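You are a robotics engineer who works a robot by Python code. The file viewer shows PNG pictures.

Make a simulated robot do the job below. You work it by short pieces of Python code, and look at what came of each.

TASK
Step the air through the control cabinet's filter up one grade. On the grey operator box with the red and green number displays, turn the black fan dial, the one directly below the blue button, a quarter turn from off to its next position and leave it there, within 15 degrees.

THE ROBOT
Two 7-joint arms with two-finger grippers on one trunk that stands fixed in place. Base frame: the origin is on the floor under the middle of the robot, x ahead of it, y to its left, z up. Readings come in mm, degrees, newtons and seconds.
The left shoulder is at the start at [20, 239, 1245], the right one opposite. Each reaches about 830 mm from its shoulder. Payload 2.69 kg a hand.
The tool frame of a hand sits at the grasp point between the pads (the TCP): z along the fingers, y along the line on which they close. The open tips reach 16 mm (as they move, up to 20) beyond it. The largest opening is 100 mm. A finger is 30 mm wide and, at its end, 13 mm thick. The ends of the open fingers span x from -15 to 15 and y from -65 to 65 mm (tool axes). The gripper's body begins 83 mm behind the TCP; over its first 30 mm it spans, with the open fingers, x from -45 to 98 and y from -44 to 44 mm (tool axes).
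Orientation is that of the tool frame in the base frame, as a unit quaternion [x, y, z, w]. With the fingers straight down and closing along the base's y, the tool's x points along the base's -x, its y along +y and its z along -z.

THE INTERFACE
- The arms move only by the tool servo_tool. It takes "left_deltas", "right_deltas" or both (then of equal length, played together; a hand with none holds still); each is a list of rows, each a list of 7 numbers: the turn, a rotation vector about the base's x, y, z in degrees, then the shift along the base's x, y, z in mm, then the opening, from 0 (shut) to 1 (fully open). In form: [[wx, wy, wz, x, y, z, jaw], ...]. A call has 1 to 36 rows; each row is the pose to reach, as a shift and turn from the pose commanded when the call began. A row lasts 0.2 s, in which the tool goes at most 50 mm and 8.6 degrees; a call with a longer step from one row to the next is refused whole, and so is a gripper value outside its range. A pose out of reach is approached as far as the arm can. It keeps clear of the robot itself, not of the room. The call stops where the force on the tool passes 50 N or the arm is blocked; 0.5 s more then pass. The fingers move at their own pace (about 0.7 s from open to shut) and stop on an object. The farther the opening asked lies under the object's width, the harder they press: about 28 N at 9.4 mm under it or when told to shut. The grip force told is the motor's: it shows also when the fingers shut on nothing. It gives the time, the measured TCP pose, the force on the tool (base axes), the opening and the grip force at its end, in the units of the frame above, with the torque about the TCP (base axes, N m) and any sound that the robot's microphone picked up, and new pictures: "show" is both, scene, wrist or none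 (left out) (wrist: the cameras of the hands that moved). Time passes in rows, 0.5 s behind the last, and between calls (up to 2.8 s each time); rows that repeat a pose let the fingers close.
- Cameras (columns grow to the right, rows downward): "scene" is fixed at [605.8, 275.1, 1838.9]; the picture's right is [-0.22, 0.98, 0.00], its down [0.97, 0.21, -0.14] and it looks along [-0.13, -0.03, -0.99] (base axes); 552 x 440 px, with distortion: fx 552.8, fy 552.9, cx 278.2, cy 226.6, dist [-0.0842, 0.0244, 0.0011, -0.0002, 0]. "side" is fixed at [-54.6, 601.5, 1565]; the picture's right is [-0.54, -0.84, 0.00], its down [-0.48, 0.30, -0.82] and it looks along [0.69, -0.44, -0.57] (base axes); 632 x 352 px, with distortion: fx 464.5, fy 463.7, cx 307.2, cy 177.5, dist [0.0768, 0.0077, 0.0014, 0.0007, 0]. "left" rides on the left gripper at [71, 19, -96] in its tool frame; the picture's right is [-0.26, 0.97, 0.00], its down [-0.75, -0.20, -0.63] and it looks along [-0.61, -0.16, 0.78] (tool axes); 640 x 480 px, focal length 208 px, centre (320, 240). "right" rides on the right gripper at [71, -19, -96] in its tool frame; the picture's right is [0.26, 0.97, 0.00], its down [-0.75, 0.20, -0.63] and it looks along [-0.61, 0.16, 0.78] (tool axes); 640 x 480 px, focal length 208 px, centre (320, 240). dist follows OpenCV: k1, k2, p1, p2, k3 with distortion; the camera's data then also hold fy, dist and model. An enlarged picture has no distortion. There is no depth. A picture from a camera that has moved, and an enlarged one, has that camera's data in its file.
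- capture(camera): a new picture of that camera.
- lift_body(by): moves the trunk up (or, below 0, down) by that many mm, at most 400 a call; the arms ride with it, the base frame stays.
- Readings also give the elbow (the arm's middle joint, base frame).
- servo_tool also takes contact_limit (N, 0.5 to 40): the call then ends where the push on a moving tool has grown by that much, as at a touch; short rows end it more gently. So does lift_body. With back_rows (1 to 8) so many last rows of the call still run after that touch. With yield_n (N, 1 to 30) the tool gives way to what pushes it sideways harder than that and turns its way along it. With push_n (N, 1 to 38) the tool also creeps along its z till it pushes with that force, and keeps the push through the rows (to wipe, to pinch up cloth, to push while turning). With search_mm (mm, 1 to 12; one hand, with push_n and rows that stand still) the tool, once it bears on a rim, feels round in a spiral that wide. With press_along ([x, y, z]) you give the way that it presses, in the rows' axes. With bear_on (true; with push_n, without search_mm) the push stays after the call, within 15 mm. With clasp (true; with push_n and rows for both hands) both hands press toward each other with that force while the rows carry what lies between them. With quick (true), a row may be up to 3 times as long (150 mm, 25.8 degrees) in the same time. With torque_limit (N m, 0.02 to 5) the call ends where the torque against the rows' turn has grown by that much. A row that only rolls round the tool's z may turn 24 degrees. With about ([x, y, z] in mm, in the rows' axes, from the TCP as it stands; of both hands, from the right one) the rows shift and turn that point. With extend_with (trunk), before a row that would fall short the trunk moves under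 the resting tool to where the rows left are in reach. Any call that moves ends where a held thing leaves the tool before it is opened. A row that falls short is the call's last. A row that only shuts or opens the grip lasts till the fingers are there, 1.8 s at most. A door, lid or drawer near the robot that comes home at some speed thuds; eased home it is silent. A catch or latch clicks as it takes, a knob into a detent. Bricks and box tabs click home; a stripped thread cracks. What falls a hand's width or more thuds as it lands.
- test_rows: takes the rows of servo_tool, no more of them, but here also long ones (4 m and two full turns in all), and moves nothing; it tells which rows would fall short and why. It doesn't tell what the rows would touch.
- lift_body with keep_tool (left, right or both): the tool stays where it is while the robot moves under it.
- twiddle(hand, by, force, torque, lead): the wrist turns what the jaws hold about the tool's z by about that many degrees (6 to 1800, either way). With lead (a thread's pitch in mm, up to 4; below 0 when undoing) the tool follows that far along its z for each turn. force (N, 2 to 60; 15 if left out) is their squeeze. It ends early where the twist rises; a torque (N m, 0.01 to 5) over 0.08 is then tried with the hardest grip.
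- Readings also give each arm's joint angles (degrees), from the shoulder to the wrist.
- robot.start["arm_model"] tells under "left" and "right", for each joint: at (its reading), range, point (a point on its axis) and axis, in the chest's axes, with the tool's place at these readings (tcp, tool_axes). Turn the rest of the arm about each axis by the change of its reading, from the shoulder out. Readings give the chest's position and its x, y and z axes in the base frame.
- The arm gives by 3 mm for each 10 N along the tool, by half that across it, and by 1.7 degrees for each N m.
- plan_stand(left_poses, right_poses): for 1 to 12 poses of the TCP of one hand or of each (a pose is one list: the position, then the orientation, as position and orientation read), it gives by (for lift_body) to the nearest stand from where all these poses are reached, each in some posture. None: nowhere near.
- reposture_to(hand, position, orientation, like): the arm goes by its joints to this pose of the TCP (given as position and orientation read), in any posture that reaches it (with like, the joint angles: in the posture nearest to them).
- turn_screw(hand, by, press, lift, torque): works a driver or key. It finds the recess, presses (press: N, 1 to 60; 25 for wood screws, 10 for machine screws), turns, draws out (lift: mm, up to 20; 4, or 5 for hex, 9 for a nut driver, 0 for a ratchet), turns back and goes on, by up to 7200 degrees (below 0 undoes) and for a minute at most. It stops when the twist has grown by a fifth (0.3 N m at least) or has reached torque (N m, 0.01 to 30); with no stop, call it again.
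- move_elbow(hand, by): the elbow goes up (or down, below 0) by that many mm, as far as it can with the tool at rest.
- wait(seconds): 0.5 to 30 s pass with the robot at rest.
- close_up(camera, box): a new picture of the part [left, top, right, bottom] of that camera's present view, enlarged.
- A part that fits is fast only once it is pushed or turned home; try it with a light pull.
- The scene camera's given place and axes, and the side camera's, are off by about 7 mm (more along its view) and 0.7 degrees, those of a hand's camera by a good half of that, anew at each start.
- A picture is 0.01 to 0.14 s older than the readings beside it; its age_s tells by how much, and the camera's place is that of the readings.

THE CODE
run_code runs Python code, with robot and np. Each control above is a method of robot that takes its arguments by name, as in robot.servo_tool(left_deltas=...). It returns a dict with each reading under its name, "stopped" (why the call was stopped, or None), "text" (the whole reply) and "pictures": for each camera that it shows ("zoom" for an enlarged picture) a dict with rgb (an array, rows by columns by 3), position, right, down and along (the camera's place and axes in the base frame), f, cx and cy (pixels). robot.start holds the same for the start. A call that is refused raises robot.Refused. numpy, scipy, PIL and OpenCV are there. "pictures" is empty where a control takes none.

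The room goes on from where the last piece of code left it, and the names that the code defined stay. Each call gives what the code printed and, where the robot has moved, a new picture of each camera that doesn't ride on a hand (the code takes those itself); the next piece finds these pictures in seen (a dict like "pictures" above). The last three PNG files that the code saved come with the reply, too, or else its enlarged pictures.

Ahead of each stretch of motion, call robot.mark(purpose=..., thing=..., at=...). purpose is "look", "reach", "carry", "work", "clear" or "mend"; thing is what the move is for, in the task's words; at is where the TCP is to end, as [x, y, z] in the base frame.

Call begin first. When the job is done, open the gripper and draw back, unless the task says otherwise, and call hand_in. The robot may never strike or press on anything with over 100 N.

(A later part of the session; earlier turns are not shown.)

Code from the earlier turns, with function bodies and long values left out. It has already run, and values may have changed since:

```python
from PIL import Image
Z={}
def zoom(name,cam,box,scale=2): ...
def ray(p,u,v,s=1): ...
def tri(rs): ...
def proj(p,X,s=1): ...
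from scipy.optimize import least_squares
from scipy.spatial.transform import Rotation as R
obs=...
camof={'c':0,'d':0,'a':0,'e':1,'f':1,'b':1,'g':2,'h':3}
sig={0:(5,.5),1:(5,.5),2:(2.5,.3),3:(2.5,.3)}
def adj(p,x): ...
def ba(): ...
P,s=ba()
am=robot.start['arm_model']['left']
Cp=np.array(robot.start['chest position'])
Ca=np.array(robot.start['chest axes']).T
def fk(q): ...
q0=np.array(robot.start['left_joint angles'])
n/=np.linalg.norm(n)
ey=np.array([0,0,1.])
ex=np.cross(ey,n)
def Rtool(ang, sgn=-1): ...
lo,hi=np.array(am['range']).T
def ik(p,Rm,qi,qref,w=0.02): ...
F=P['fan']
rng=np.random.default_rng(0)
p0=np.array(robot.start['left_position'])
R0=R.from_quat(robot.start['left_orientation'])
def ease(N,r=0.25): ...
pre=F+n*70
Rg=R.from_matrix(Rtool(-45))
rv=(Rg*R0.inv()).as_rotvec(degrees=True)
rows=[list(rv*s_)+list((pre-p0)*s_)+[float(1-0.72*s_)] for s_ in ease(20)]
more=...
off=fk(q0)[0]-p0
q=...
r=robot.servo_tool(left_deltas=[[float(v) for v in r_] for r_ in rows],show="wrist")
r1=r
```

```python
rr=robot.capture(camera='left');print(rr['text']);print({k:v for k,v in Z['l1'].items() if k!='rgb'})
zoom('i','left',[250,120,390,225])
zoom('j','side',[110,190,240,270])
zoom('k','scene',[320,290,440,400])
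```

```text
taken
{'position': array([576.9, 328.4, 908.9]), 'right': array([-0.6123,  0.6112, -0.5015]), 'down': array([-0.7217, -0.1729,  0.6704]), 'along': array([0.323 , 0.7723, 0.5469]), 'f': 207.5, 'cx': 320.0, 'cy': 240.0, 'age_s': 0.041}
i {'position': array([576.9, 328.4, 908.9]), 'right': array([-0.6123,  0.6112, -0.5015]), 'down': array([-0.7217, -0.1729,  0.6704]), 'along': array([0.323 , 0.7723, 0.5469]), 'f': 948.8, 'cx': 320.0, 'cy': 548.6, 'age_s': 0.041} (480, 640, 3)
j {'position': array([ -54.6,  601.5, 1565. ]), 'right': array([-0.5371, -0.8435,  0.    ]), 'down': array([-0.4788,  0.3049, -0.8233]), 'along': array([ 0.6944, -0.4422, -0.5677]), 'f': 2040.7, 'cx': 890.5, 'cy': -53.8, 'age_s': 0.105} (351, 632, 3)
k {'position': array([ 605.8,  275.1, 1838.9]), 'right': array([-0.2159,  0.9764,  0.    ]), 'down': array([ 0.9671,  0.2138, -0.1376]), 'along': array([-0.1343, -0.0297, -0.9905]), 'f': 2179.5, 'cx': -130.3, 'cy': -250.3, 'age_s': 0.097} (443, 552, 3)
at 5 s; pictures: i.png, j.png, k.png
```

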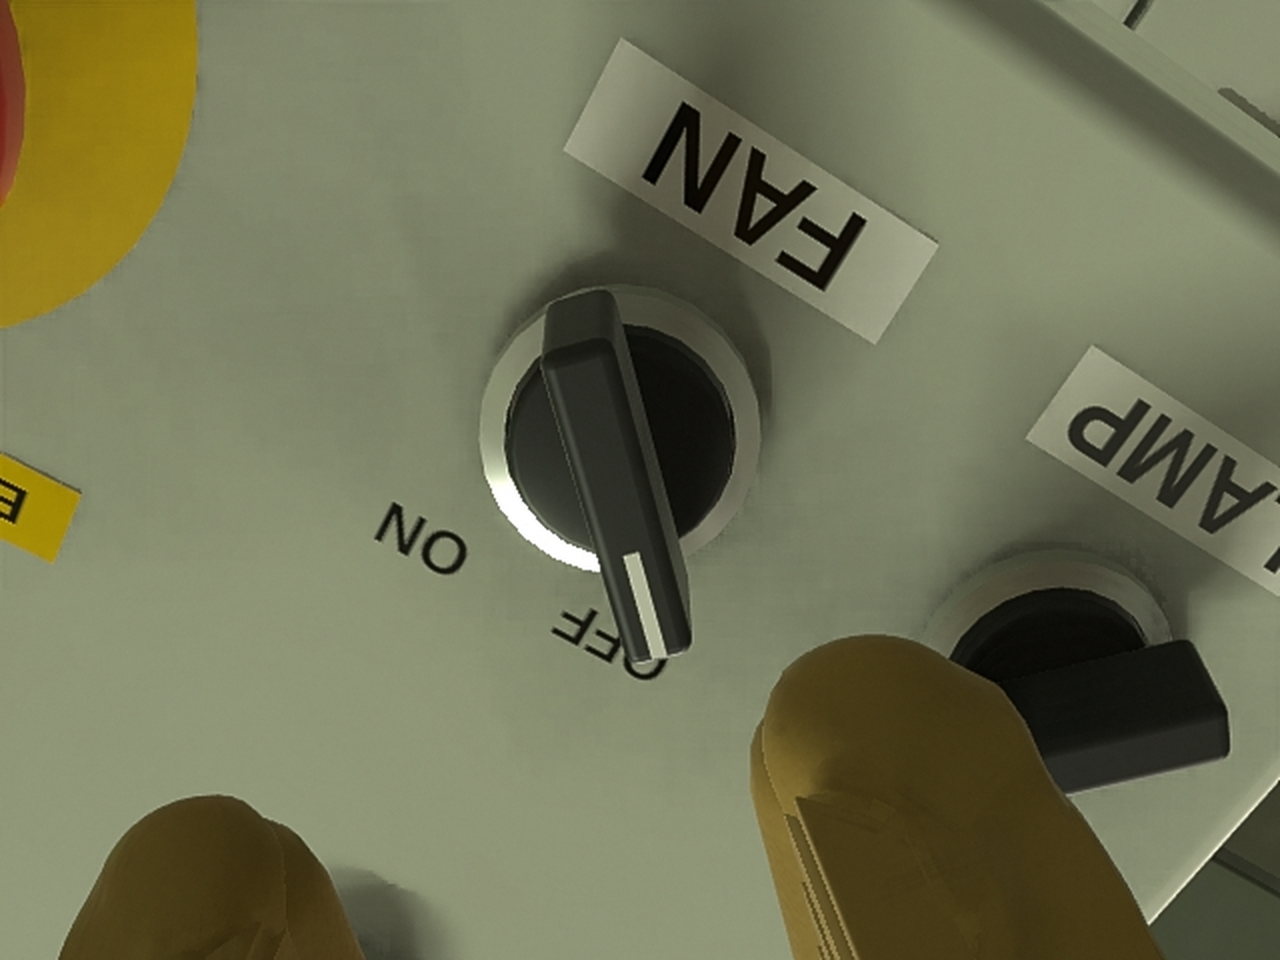

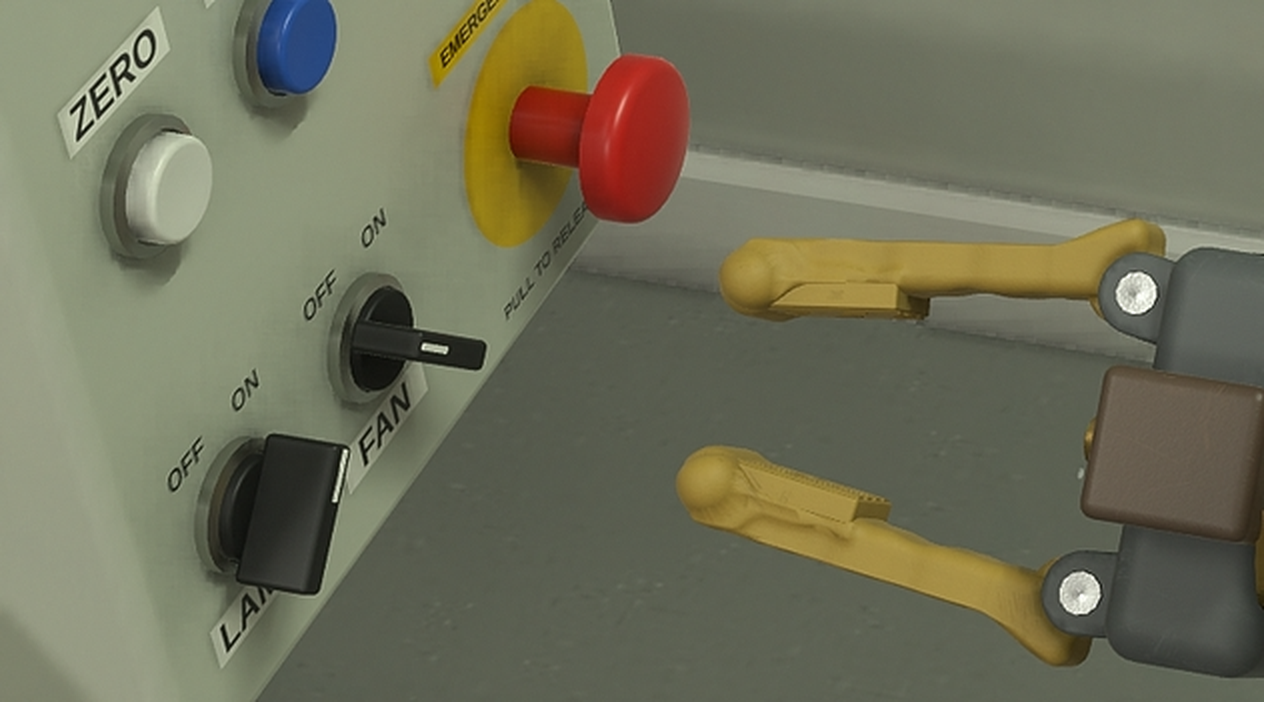

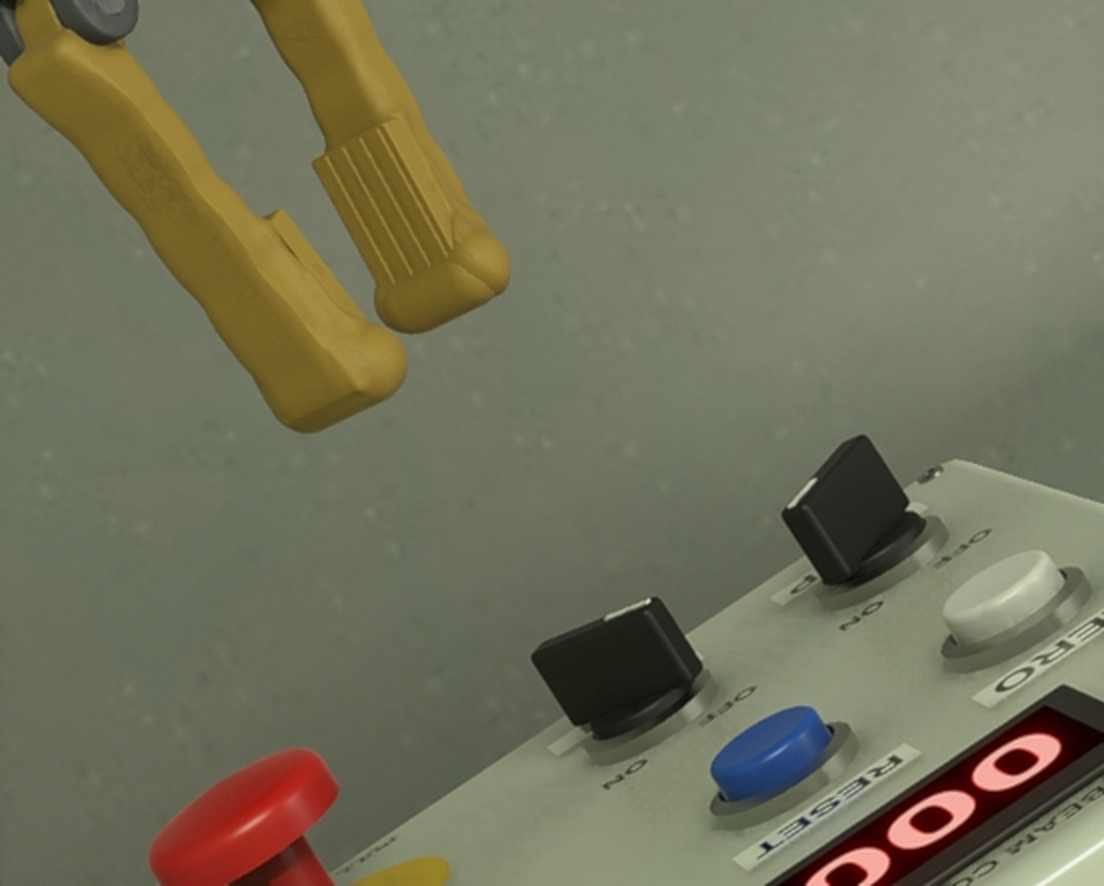

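```python
obs2=obs+[('fanmark','i',(645,606),2),('ON','i',(421,539),2),('OFF','i',(610,644),2),
('sBL','l1',(825,341),2),('sTR','l1',(323,496),2),('sTL','l1',(607,590),2),('green','l1',(421,403),2),('white','l1',(644,502),2),
('dBR','l1',(395,462),2),('dTR','l1',(382,511),2),('dBL','l1',(596,538),2),
('lab1','i',(622,38),2),('lab2','i',(939,244),2),('lab3','i',(876,344),2),
('lab1','g',(569,276),2),('lab2','g',(665,199),2),('lab3','g',(678,230),2),('lab2','h',(342,144),2),('lab3','h',(355,167),2),
('y1','i',(81,492),2),('y2','i',(53,563),2),('y1','g',(568,537),2),('y2','g',(577,567),2),('y1','f',(101,786),2),('y2','f',(111,799),2),('y2','j',(429,65),2),('y1','j',(437,89),2)]
camof.update({'i':2,'l1':2,'j':0,'k':1})
T1=np.array(r1['left_position']);R1=R.from_quat(r1['left_orientation'])
# tool points: (kind, sx, sy, picture, uv)
tobs=[(0,-1,-1,'j',(1136,293),2),(0,-1,1,'j',(1080,593),2),(0,1,-1,'l1',(362,787),3),(0,1,1,'l1',(851,737),3),
(1,-1,-1,'j',(757,277),4),(1,-1,1,'j',(717,487),4),(1,-1,-1,'k',(372,361),4),(1,-1,1,'k',(478,264),4)]
def ba2(obs):
    names=sorted({o[0] for o in obs})
    X0=[tri([ray(Z[o[1]],*o[2],o[3]) for o in obs if o[0]==k])[0] for k in names]
    def res(x):
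        C=x[:24].reshape(4,6);D=x[24:30];G=x[30:36].reshape(2,3);X=x[36:].reshape(-1,3);out=[]
        for i in range(4): out+=list(C[i,:3]/sig[i][0])+list(C[i,3:]/sig[i][1])
        out+=list(D[:3]/1.5)+list(D[3:]/0.2)
        for k,z,uv,s in obs: out+=list((proj(adj(Z[z],C[camof[z]]+(D if z=='g' else 0)),X[names.index(k)],s)-uv)/(0.8*s))
        for kd,sx,sy,z,uv,sg in tobs: out+=list((proj(adj(Z[z],C[camof[z]]),T1+R1.apply(G[kd]*[sx,sy,1]),2)-uv)/sg)
        return out
    s=least_squares(res,np.r_[np.zeros(30),20,30,-75,10,22,12,np.ravel(X0)],loss='soft_l1')
    cov=np.linalg.inv(s.jac.T@s.jac);sd=np.sqrt(np.diag(cov))[36:].reshape(-1,3)
    print(s.cost);print(s.x[:36].reshape(6,6).round(2));print(np.round(s.fun[-16:],1))
    P=dict(zip(names,s.x[36:].reshape(-1,3)))
    for i,k in enumerate(names):print(k,P[k].round(1),sd[i].round(1),R1.inv().apply(P[k]-T1).round(1))
    return P,s
P2,s2=ba2(obs2)
Q=np.array([P2[k] for k in['sTL','sTR','sBL','ON','OFF','lab1','lab2','lab3','y1','y2']]);u,sv,vt=np.linalg.svd(Q-Q.mean(0));print(vt[2],sv)
CL=s2.x[12:18]
def onplane(p,uv,pt,nn,s=2):
    o,d=ray(p,*uv,s);return o+d*((pt-o)@nn)/(d@nn)
pi_=adj(Z['i'],CL)
e1=onplane(pi_,(578,352),P2['fanmark'],n);e2=onplane(pi_,(661,660),P2['fanmark'],n)
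print((e1+e2)/2,np.linalg.norm(e1-e2),np.degrees(np.arctan2((e2-e1)@ex,(e2-e1)@ey)),R1.inv().apply((e1+e2)/2-T1))
```

```text
28.92301878858646
[[ 3.240e+00 -2.200e-01 -8.970e+00 -2.000e-01  1.900e-01 -2.700e-01]
 [ 1.600e+00  3.700e-01 -8.730e+00 -4.600e-01  9.500e-01 -4.000e-02]
 [ 4.940e+00 -1.830e+00 -1.110e+00 -3.000e-02  2.100e-01  1.100e-01]
 [ 1.130e+00 -4.500e-01  4.980e+00  1.300e-01 -7.000e-02  3.000e-02]
 [-4.100e-01  3.600e-01  1.120e+00  3.000e-02 -1.000e-01  7.000e-02]
 [ 1.317e+01  3.202e+01 -7.812e+01  8.930e+00  2.280e+01  9.040e+00]]
[ 0.2  0.1  0.3  0.2 -0.1 -0.4 -0.1 -0.1 -0.5  0.3 -0.9 -0.  -0.6 -0.1
 -0.3 -0.5]
OFF [681.9 502.7 988.2] [1.6 1.6 0.8] [-21.6  -4.3 101.3]
ON [698.7 485.9 987.9] [1.7 1.6 0.8] [ -4.6 -20.8 101.3]
blue [ 681.2  493.7 1054. ] [1.6 1.6 1.1] [-63.9 -55.   94.6]
dBL [ 656.7  527.4 1102.3] [1.5 1.7 1.1] [-127.2  -60.1  101.3]
dBR [ 749.3  434.1 1102.7] [1.9 1.6 1.3] [ -34.4 -153.2  100.7]
dTL [ 657.1  527.6 1149.3] [1.5 1.8 1.3] [-160.3  -93.5  101.9]
dTR [ 750.2  434.2 1148.8] [1.9 1.6 1.6] [ -66.6 -186.2  101.5]
estop [723.  417.3 968.4] [1.9 1.5 1.2] [ 55.6 -53.5  69.9]
fan [673.7 479.8 967.5] [1.6 1.5 0.9] [ 0.4  3.  79.3]
fanmark [669.1 484.  973.6] [1.5 1.5 0.8] [-8.4  3.1 79.1]
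green [ 743.3  435.9 1054. ] [1.9 1.6 1. ] [  -3.9 -114.9   97.7]
lab1 [701.9 481.8 935.2] [1.8 1.7 1. ] [ 36.3  12.8 100.6]
lab2 [676.9 507.7 935.2] [1.6 1.7 1. ] [ 10.8  38.2 101.3]
lab3 [676.7 507.5 946.2] [1.6 1.7 0.9] [  3.1  30.4 101. ]
lampmark [639.8 513.5 973.5] [1.5 1.6 0.8] [-37.7  32.6  79.3]
sBL [632.3 552.6 923.7] [1.5 1.8 1.1] [-25.9  91.1 101.5]
sTL [ 633.1  552.5 1154.7] [1.4 1.9 1.3] [-188.5  -72.8  102.6]
sTR [ 774.6  410.  1154.4] [2.  1.6 1.6] [ -46.2 -214.4  101.6]
white [ 645.8  529.4 1054.3] [1.5 1.7 1. ] [-99.8 -19.7  94.9]
y1 [ 722.7  462.4 1001.6] [1.8 1.6 0.9] [  9.6 -54.2 101.7]
y2 [ 722.5  462.2 1010.4] [1.8 1.5 0.8] [  3.3 -60.5 101.5]
[-0.70939708 -0.70480241  0.00305772] [264.77726738 167.25613209   0.74098257]
[673.79940189 479.30667496 966.69895485] 31.161497303981637 -44.4216583019285 [ 1.19755432  3.29740886 79.05336595]
at 5 s; pictures: none, as the robot has not moved
```

```python
lat=R1.apply([0.9,3.2,0]);adv=R1.apply([0,0,76.0])
N=16;ss=ease(N,0.15)
rows=[]
for s_ in ss:
    l=min(1,s_/0.6);l=l*l*(3-2*l)
    rows.append([0.,0.,0.]+[float(v) for v in adv*s_+lat*l]+[float(0.28-0.08*l)])
robot.mark(purpose="reach",thing="black fan dial",at=[float(v) for v in T1+adv+lat])
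r=robot.servo_tool(left_deltas=rows,contact_limit=4,show="wrist");print(r['text']);print(T1+adv+lat)
r2=r
zoom('m','left',[250,30,390,135])
zoom('n','side',[110,200,200,260])
zoom('o','scene',[345,325,440,400])
```

```text
time: 9.5
left_position: [669.6, 477.4, 970.3]
left_orientation: [-0.5, 0.5, 0.0, 0.707]
left_force: [1.1, 0.4, 0.2]
left_torque: [-0.01, -0.02, 0.0]
left_width: 21.2
left_gripper_force: 0.1
left_joint angles: [89.8, 21.5, 19.2, 62.0, 22.9, 72.5, 17.5]
left_elbow: [320.5, 344.1, 1214.9]
right_position: [364.0, 29.8, 1186.8]
right_orientation: [0.0, 1.0, -0.002, 0.0]
right_force: [0.1, 0.6, -0.2]
right_torque: [-0.01, -0.02, 0.0]
right_width: 99.9
right_gripper_force: 0.1
right_joint angles: [127.8, 8.8, 76.9, 99.7, 125.4, 79.2, -97.0]
right_elbow: [279.3, -259.4, 1437.2]
left joints allow a turn about the tool's z of: [210.0, -180.0]
trunk travel left (down, up): [-471.0, 219.0]
chest position: [22.8, 0.8, 1245.3]
chest axes: [[0.9998, 0.0001, -0.0174], [-0.0001, 1.0, -0.0001], [0.0174, 0.0001, 0.9998]]
[671.54169715 477.24518753 966.97118554]
m {'position': array([626.1, 384.8, 907.4]), 'right': array([-0.6114,  0.6124, -0.5011]), 'down': array([-0.7209, -0.1701,  0.6718]), 'along': array([0.3262, 0.772 , 0.5455]), 'f': 948.8, 'cx': 320.0, 'cy': 960.0, 'age_s': 0.05} (480, 640, 3)
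n {'position': array([ -54.6,  601.5, 1565. ]), 'right': array([-0.5371, -0.8435,  0.    ]), 'down': array([-0.4788,  0.3049, -0.8233]), 'along': array([ 0.6944, -0.4422, -0.5677]), 'f': 2720.9, 'cx': 1197.9, 'cy': -129.8, 'age_s': 0.081} (351, 632, 3)
o {'position': array([ 605.8,  275.1, 1838.9]), 'right': array([-0.2159,  0.9764,  0.    ]), 'down': array([ 0.9671,  0.2138, -0.1376]), 'along': array([-0.1343, -0.0297, -0.9905]), 'f': 3141.0, 'cx': -381.0, 'cy': -558.4, 'age_s': 0.073} (443, 552, 3)
at 9 s; pictures: scene, side, m.png, n.png, o.png
```

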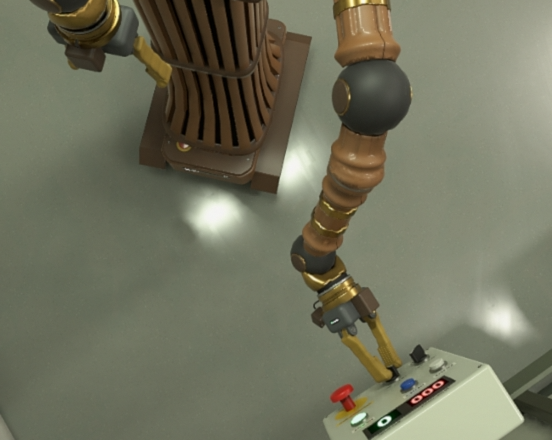

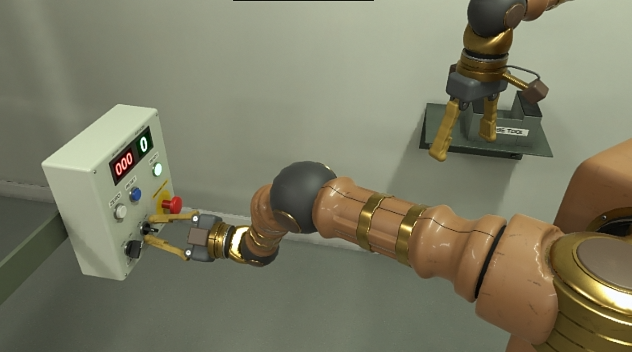

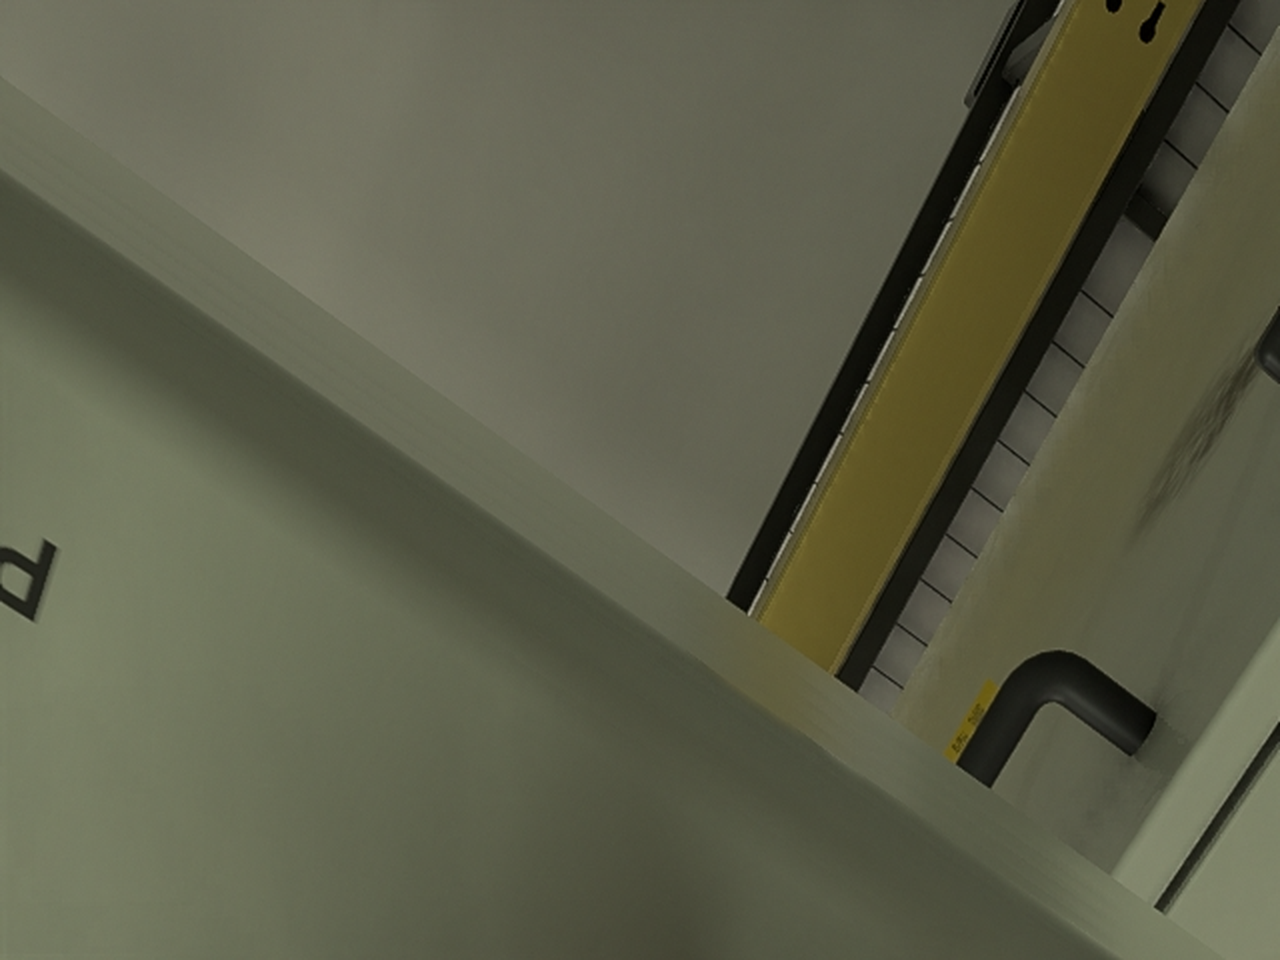

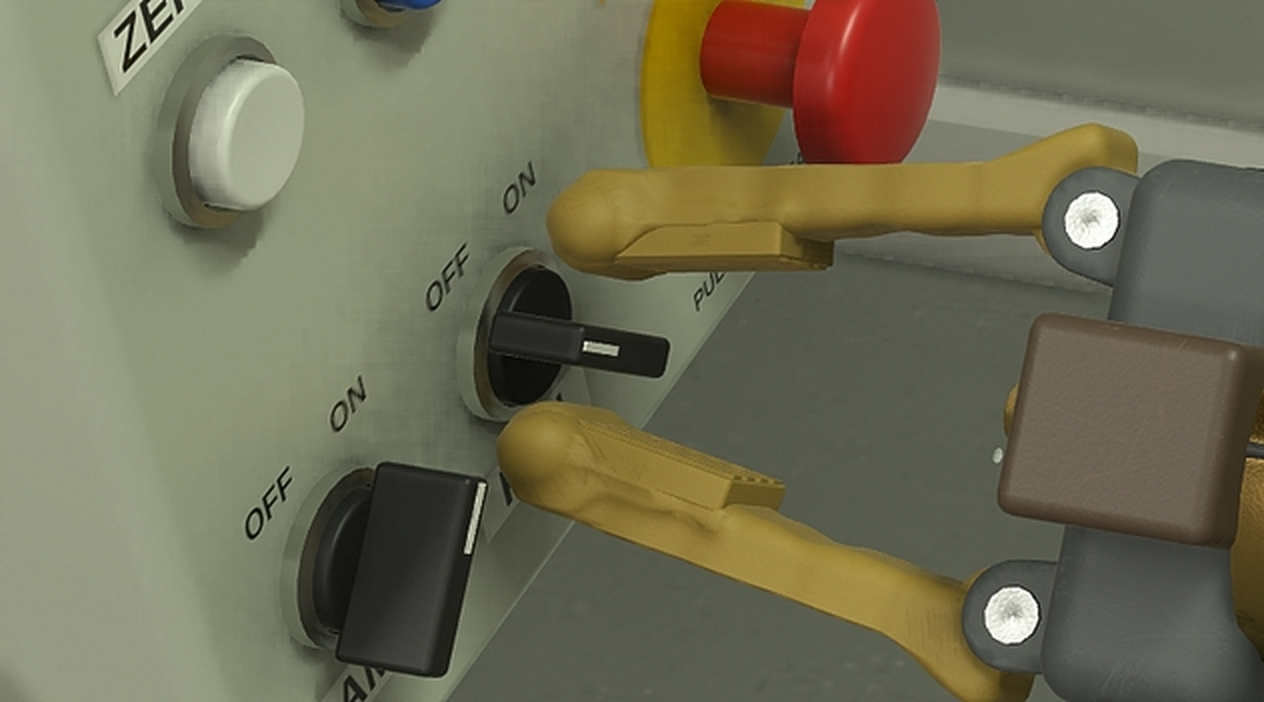

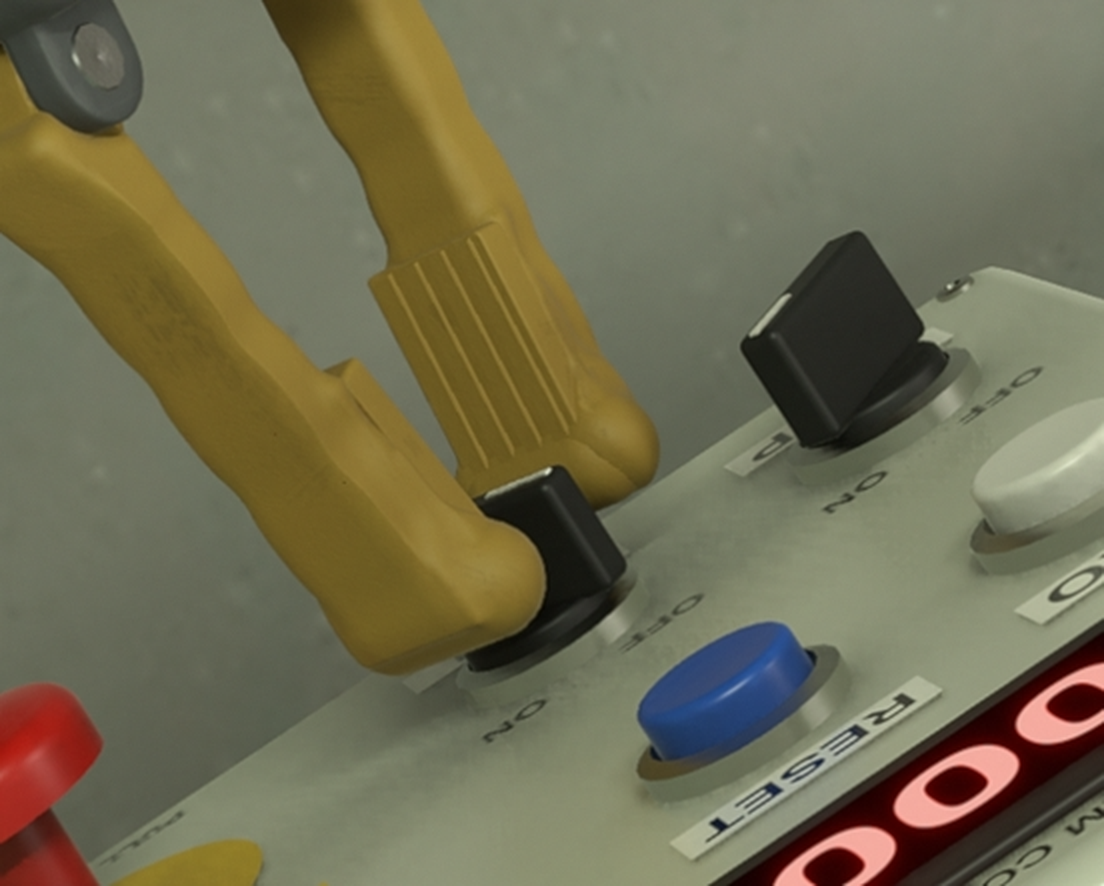

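```python
C=s2.x[:24].reshape(4,6);G=s2.x[30:36].reshape(2,3)
F2=(P2['fan']+(e1+e2)/2)/2
pn=adj(Z['n'],C[0]);po=adj(Z['o'],C[1])
for uvn,uvo in(((596,221),(495,568)),((547,455),(611,443))):
    x,e=tri([ray(pn,*uvn,2),ray(po,*uvo,2)]);print(R1.inv().apply(x-F2).round(1),e)
x,e=tri([ray(pn,1091,220,2),ray(po,98,55,2)]);print(R1.inv().apply(x-F2).round(1),e,G)
T2=np.array(r2['left_position']);R2=R.from_quat(r2['left_orientation'])
print(R2.inv().apply(F2-T2))
for kd in(0,1):
    for sy in(-1,1):
        X=T2+R2.apply(G[kd]*[-1,sy,1]);print(kd,sy,proj(pn,X,2).round(),proj(po,X,2).round())
p=zoom('m','left',[240,160,400,280]);pm=adj(p,C[2])
for k in('fanmark','lab1','lab2','lab3','ON'):print(k,proj(pm,P2[k],2).round())
print(proj(pm,e1,2),proj(pm,e2,2))
```

```text
[-13.8 -20.3   3.4] [0.2, 0.2]
[-11.7  18.6   4.5] [0.4, 0.4]
[-14.9 -32.8 -82.1] [0.2, 0.2] [[ 13.1696749   32.02219039 -78.1245067 ]
 [  8.93204805  22.80445116   9.03985156]]
[3.27658563 1.24000731 4.45059071]
0 -1 [1091.  217.] [104.  51.]
0 1 [1013.  612.] [ 322. -144.]
1 -1 [598. 199.] [478. 593.]
1 1 [539. 473.] [621. 431.]
m {'position': array([626.1, 384.8, 907.4]), 'right': array([-0.6114,  0.6124, -0.5011]), 'down': array([-0.7209, -0.1701,  0.6718]), 'along': array([0.3262, 0.772 , 0.5455]), 'f': 830.2, 'cx': 320.0, 'cy': 320.0, 'age_s': 0.05} (480, 640, 3)
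fanmark [586. 619.]
lab1 [550. -86.]
lab2 [962. 159.]
lab3 [880. 273.]
ON [320. 486.]
[489.01258596 337.11143053] [608.22644945 676.53132253]
at 9 s; pictures: m.png
```

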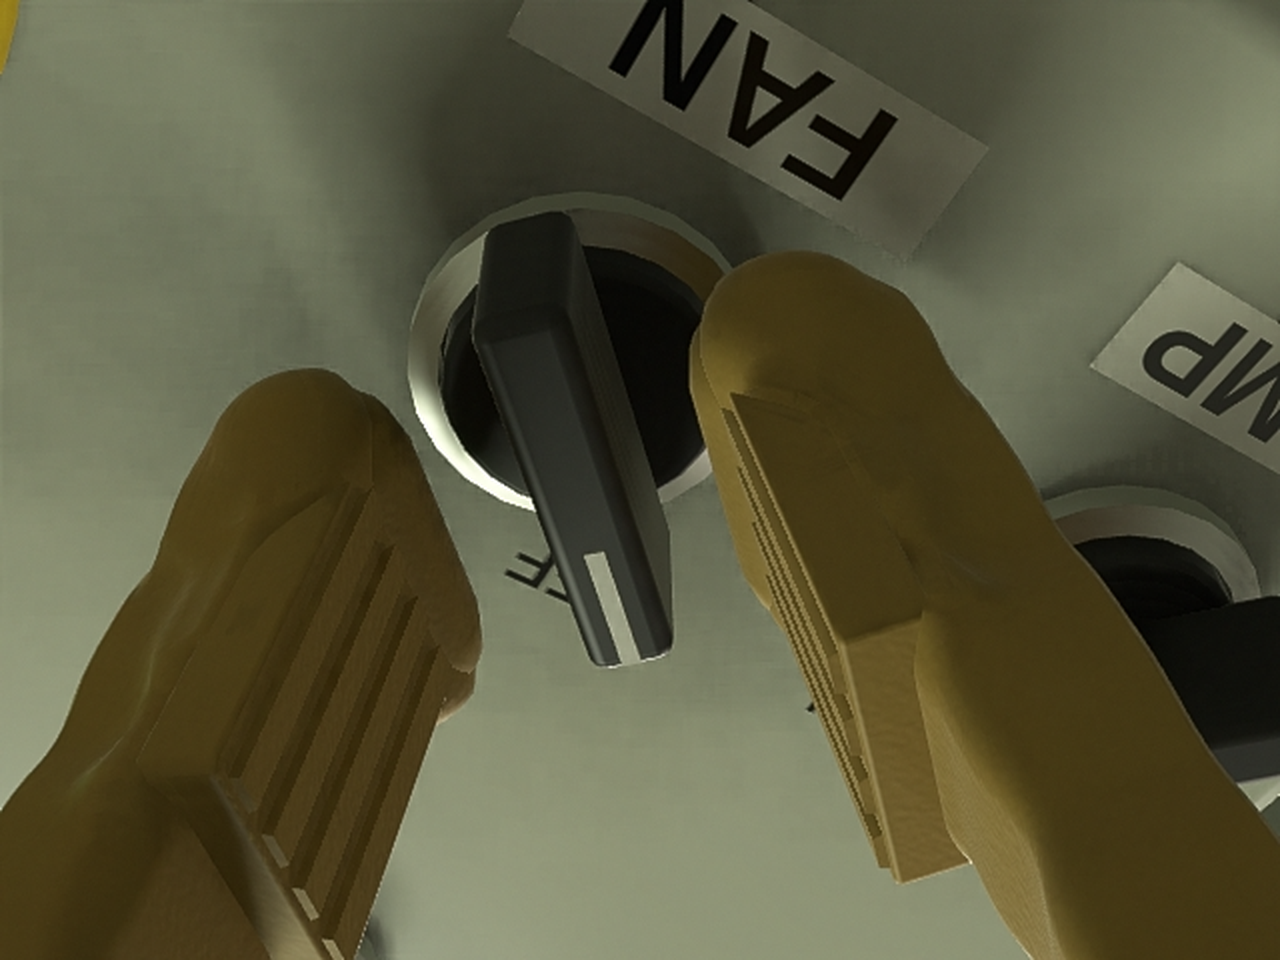

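```python
d=R2.apply([3.2,1.2,3.0])
rows=[[0.,0.,0.]+[float(v) for v in d*s_]+[j] for s_,j in((0.6,0.17),(1,0.14),(1,0.10),(1,0.0))]
robot.mark(purpose="reach",thing="black fan dial",at=[float(v) for v in T2+d])
r=robot.servo_tool(left_deltas=rows,show="wrist");print(r['text']);print(T2+d)
r3=r
zoom('m2','left',[240,160,400,280])
zoom('n2','side',[110,200,200,260])
zoom('o2','scene',[345,325,440,400])
```

```text
time: 11.1
left_position: [672.6, 479.1, 967.5]
left_orientation: [-0.497, 0.501, 0.0, 0.708]
left_force: [1.6, -0.1, 2.0]
left_mean force: [1.16, 0.51, 1.44]
left_torque: [-0.04, 0.02, -0.02]
left_width: 7.0
left_gripper_force: 27.3
left_joint angles: [88.6, 21.0, 19.3, 59.7, 23.0, 71.4, 17.2]
left_elbow: [322.5, 347.0, 1206.9]
right_position: [364.1, 29.7, 1186.7]
right_orientation: [0.0, 1.0, -0.002, 0.0]
right_force: [0.2, 0.0, 0.1]
right_mean force: [0.0, 0.01, -0.02]
right_torque: [0.03, 0.01, 0.0]
right_width: 99.9
right_gripper_force: 0.1
right_joint angles: [127.8, 8.8, 76.9, 99.7, 125.4, 79.2, -97.0]
right_elbow: [279.3, -259.4, 1437.2]
left joints allow a turn about the tool's z of: [210.0, -180.0]
trunk travel left (down, up): [-471.0, 219.0]
chest position: [22.9, 0.7, 1245.3]
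chest axes: [[0.9998, 0.0, -0.0174], [0.0, 1.0, 0.0], [0.0174, 0.0, 0.9998]]
[672.72098807 478.52098807 967.18827713]
m2 {'position': array([630. , 385.6, 902.9]), 'right': array([-0.6108,  0.6163, -0.4971]), 'down': array([-0.7206, -0.1724,  0.6715]), 'along': array([0.3281, 0.7684, 0.5494]), 'f': 830.2, 'cx': 320.0, 'cy': 320.0, 'age_s': 0.053} (480, 640, 3)
n2 {'position': array([ -54.6,  601.5, 1565. ]), 'right': array([-0.5371, -0.8435,  0.    ]), 'down': array([-0.4788,  0.3049, -0.8233]), 'along': array([ 0.6944, -0.4422, -0.5677]), 'f': 2720.9, 'cx': 1197.9, 'cy': -129.8, 'age_s': 0.117} (351, 632, 3)
o2 {'position': array([ 605.8,  275.1, 1838.9]), 'right': array([-0.2159,  0.9764,  0.    ]), 'down': array([ 0.9671,  0.2138, -0.1376]), 'along': array([-0.1343, -0.0297, -0.9905]), 'f': 3141.0, 'cx': -381.0, 'cy': -558.4, 'age_s': 0.109} (443, 552, 3)
at 11 s; pictures: scene, side, m2.png, n2.png, o2.png
```

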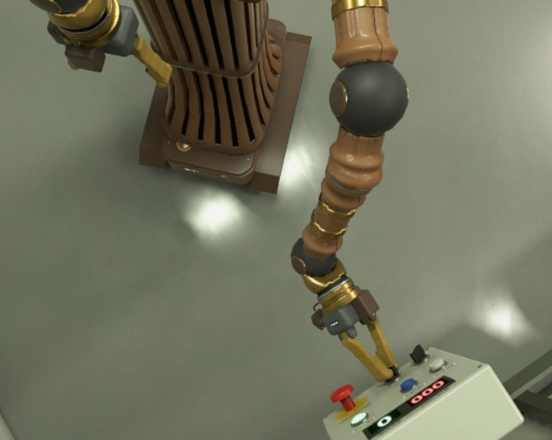

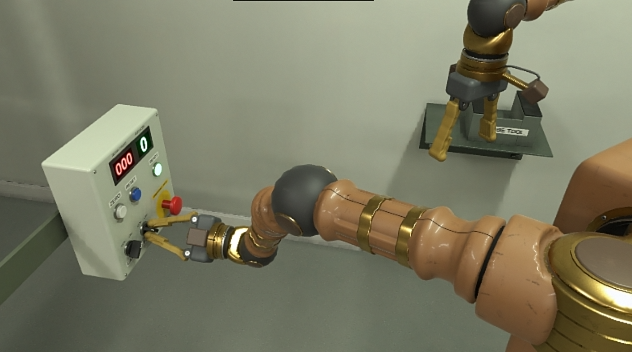

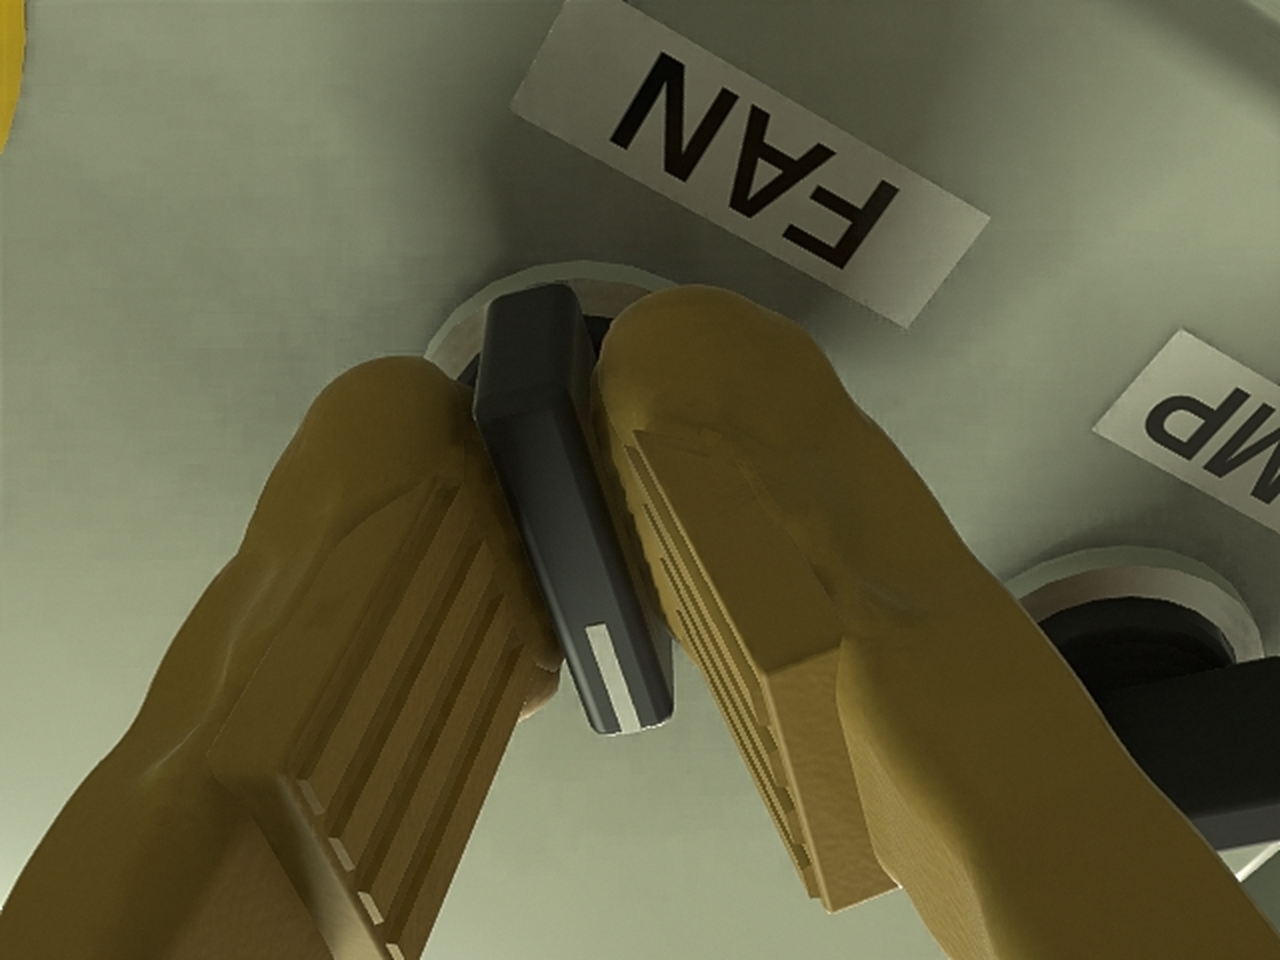

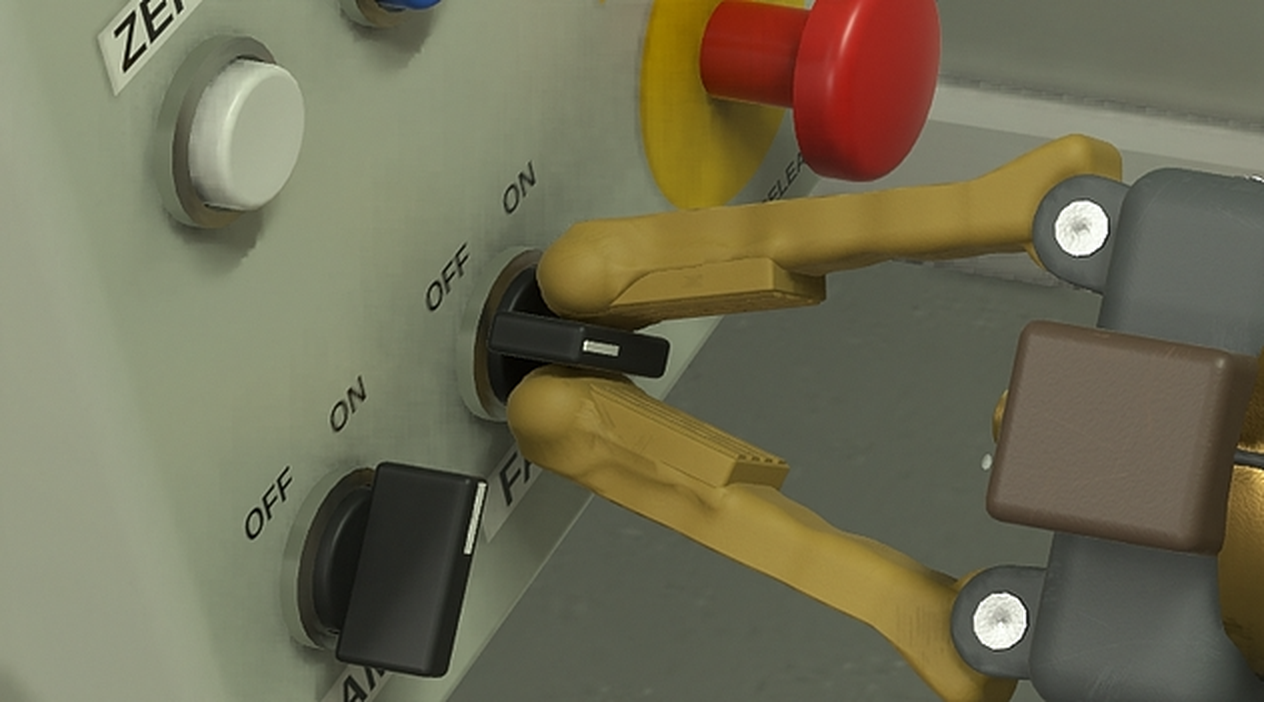

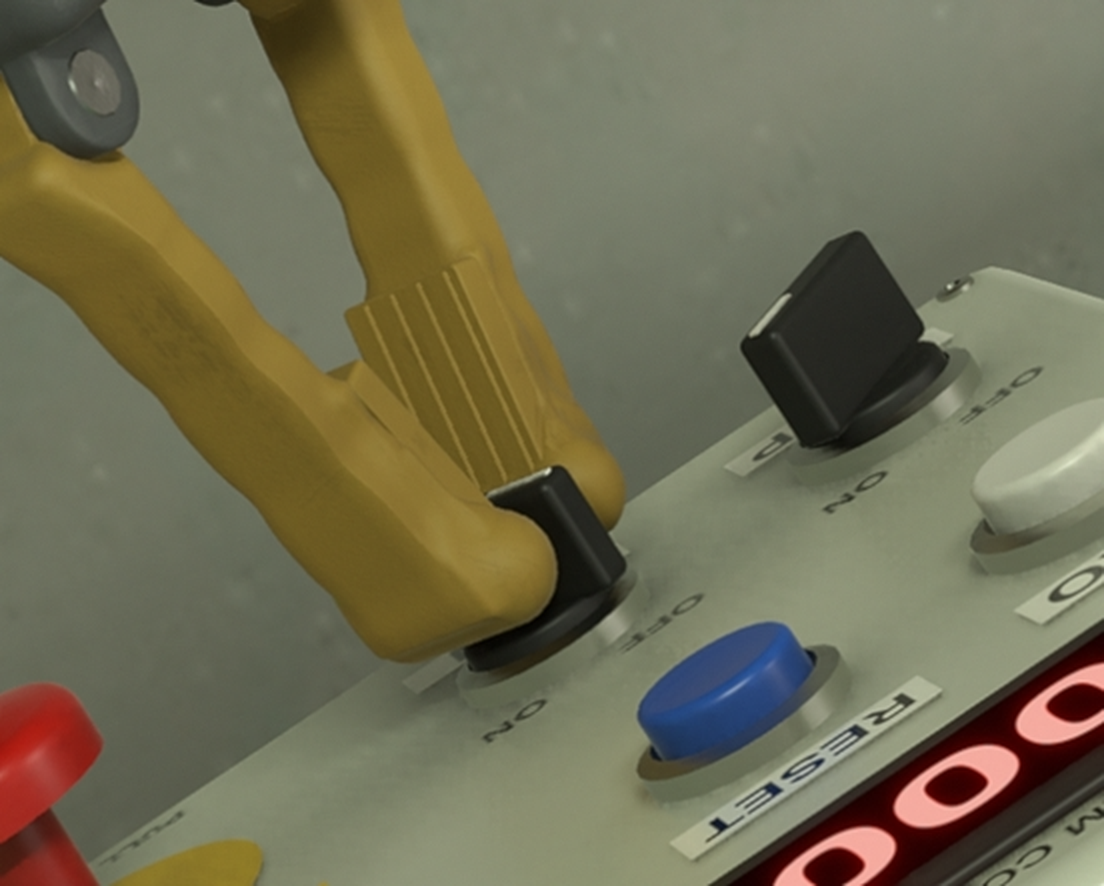

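```python
T3=np.array(r3['left_position'])
rows=[[float(v) for v in -n*90*s_]+[0.,0.,0.,0.] for s_ in ease(15)]
robot.mark(purpose="work",thing="black fan dial",at=[float(v) for v in T3])
r=robot.servo_tool(left_deltas=rows,torque_limit=0.7,show="wrist");print(r['text'])
r4=r
print((R.from_quat(r4['left_orientation'])*R.from_quat(r3['left_orientation']).inv()).as_rotvec(degrees=True)@-n)
zoom('m3','left',[200,130,440,310])
zoom('n3','side',[90,120,200,270])
zoom('o3','scene',[330,325,470,440])
```

```text
time: 14.5
left_position: [671.9, 479.3, 967.6]
left_orientation: [0.002, 0.708, 0.5, 0.499]
left_force: [-1.0, 1.2, 0.2]
left_torque: [-0.06, -0.12, 0.0]
left_width: 7.0
left_gripper_force: 27.9
left_joint angles: [90.6, 10.5, -1.0, 60.1, 38.4, 65.4, -62.1]
left_elbow: [337.7, 299.2, 1218.9]
right_position: [363.9, 30.1, 1186.8]
right_orientation: [0.0, 1.0, -0.002, 0.0]
right_force: [0.4, -0.1, 0.1]
right_torque: [0.01, -0.02, 0.0]
right_width: 99.9
right_gripper_force: 0.2
right_joint angles: [127.8, 8.8, 76.9, 99.6, 125.4, 79.2, -97.0]
right_elbow: [279.3, -259.4, 1437.2]
left joints allow a turn about the tool's z of: [120.0, -270.0]
trunk travel left (down, up): [-471.0, 219.0]
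chest position: [22.7, 1.1, 1245.3]
chest axes: [[0.9999, 0.0, -0.0173], [0.0, 1.0, -0.0003], [0.0173, 0.0003, 0.9999]]
heard: click
89.98981781769801
m3 {'position': array([559. , 456.3, 932.3]), 'right': array([-0.3529,  0.3535,  0.8663]), 'down': array([ 0.0317, -0.9208,  0.3887]), 'along': array([0.9351, 0.1646, 0.3138]), 'f': 553.5, 'cx': 320.0, 'cy': 293.3, 'age_s': 0.055} (480, 640, 3)
n3 {'position': array([ -54.6,  601.5, 1565. ]), 'right': array([-0.5371, -0.8435,  0.    ]), 'down': array([-0.4788,  0.3049, -0.8233]), 'along': array([ 0.6944, -0.4422, -0.5677]), 'f': 1092.4, 'cx': 692.5, 'cy': 134.8, 'age_s': 0.081} (351, 632, 3)
o3 {'position': array([ 605.8,  275.1, 1838.9]), 'right': array([-0.2159,  0.9764,  0.    ]), 'down': array([ 0.9671,  0.2138, -0.1376]), 'along': array([-0.1343, -0.0297, -0.9905]), 'f': 2056.2, 'cx': -185.0, 'cy': -367.2, 'age_s': 0.076} (443, 552, 3)
at 15 s; pictures: scene, side, m3.png, n3.png, o3.png
```

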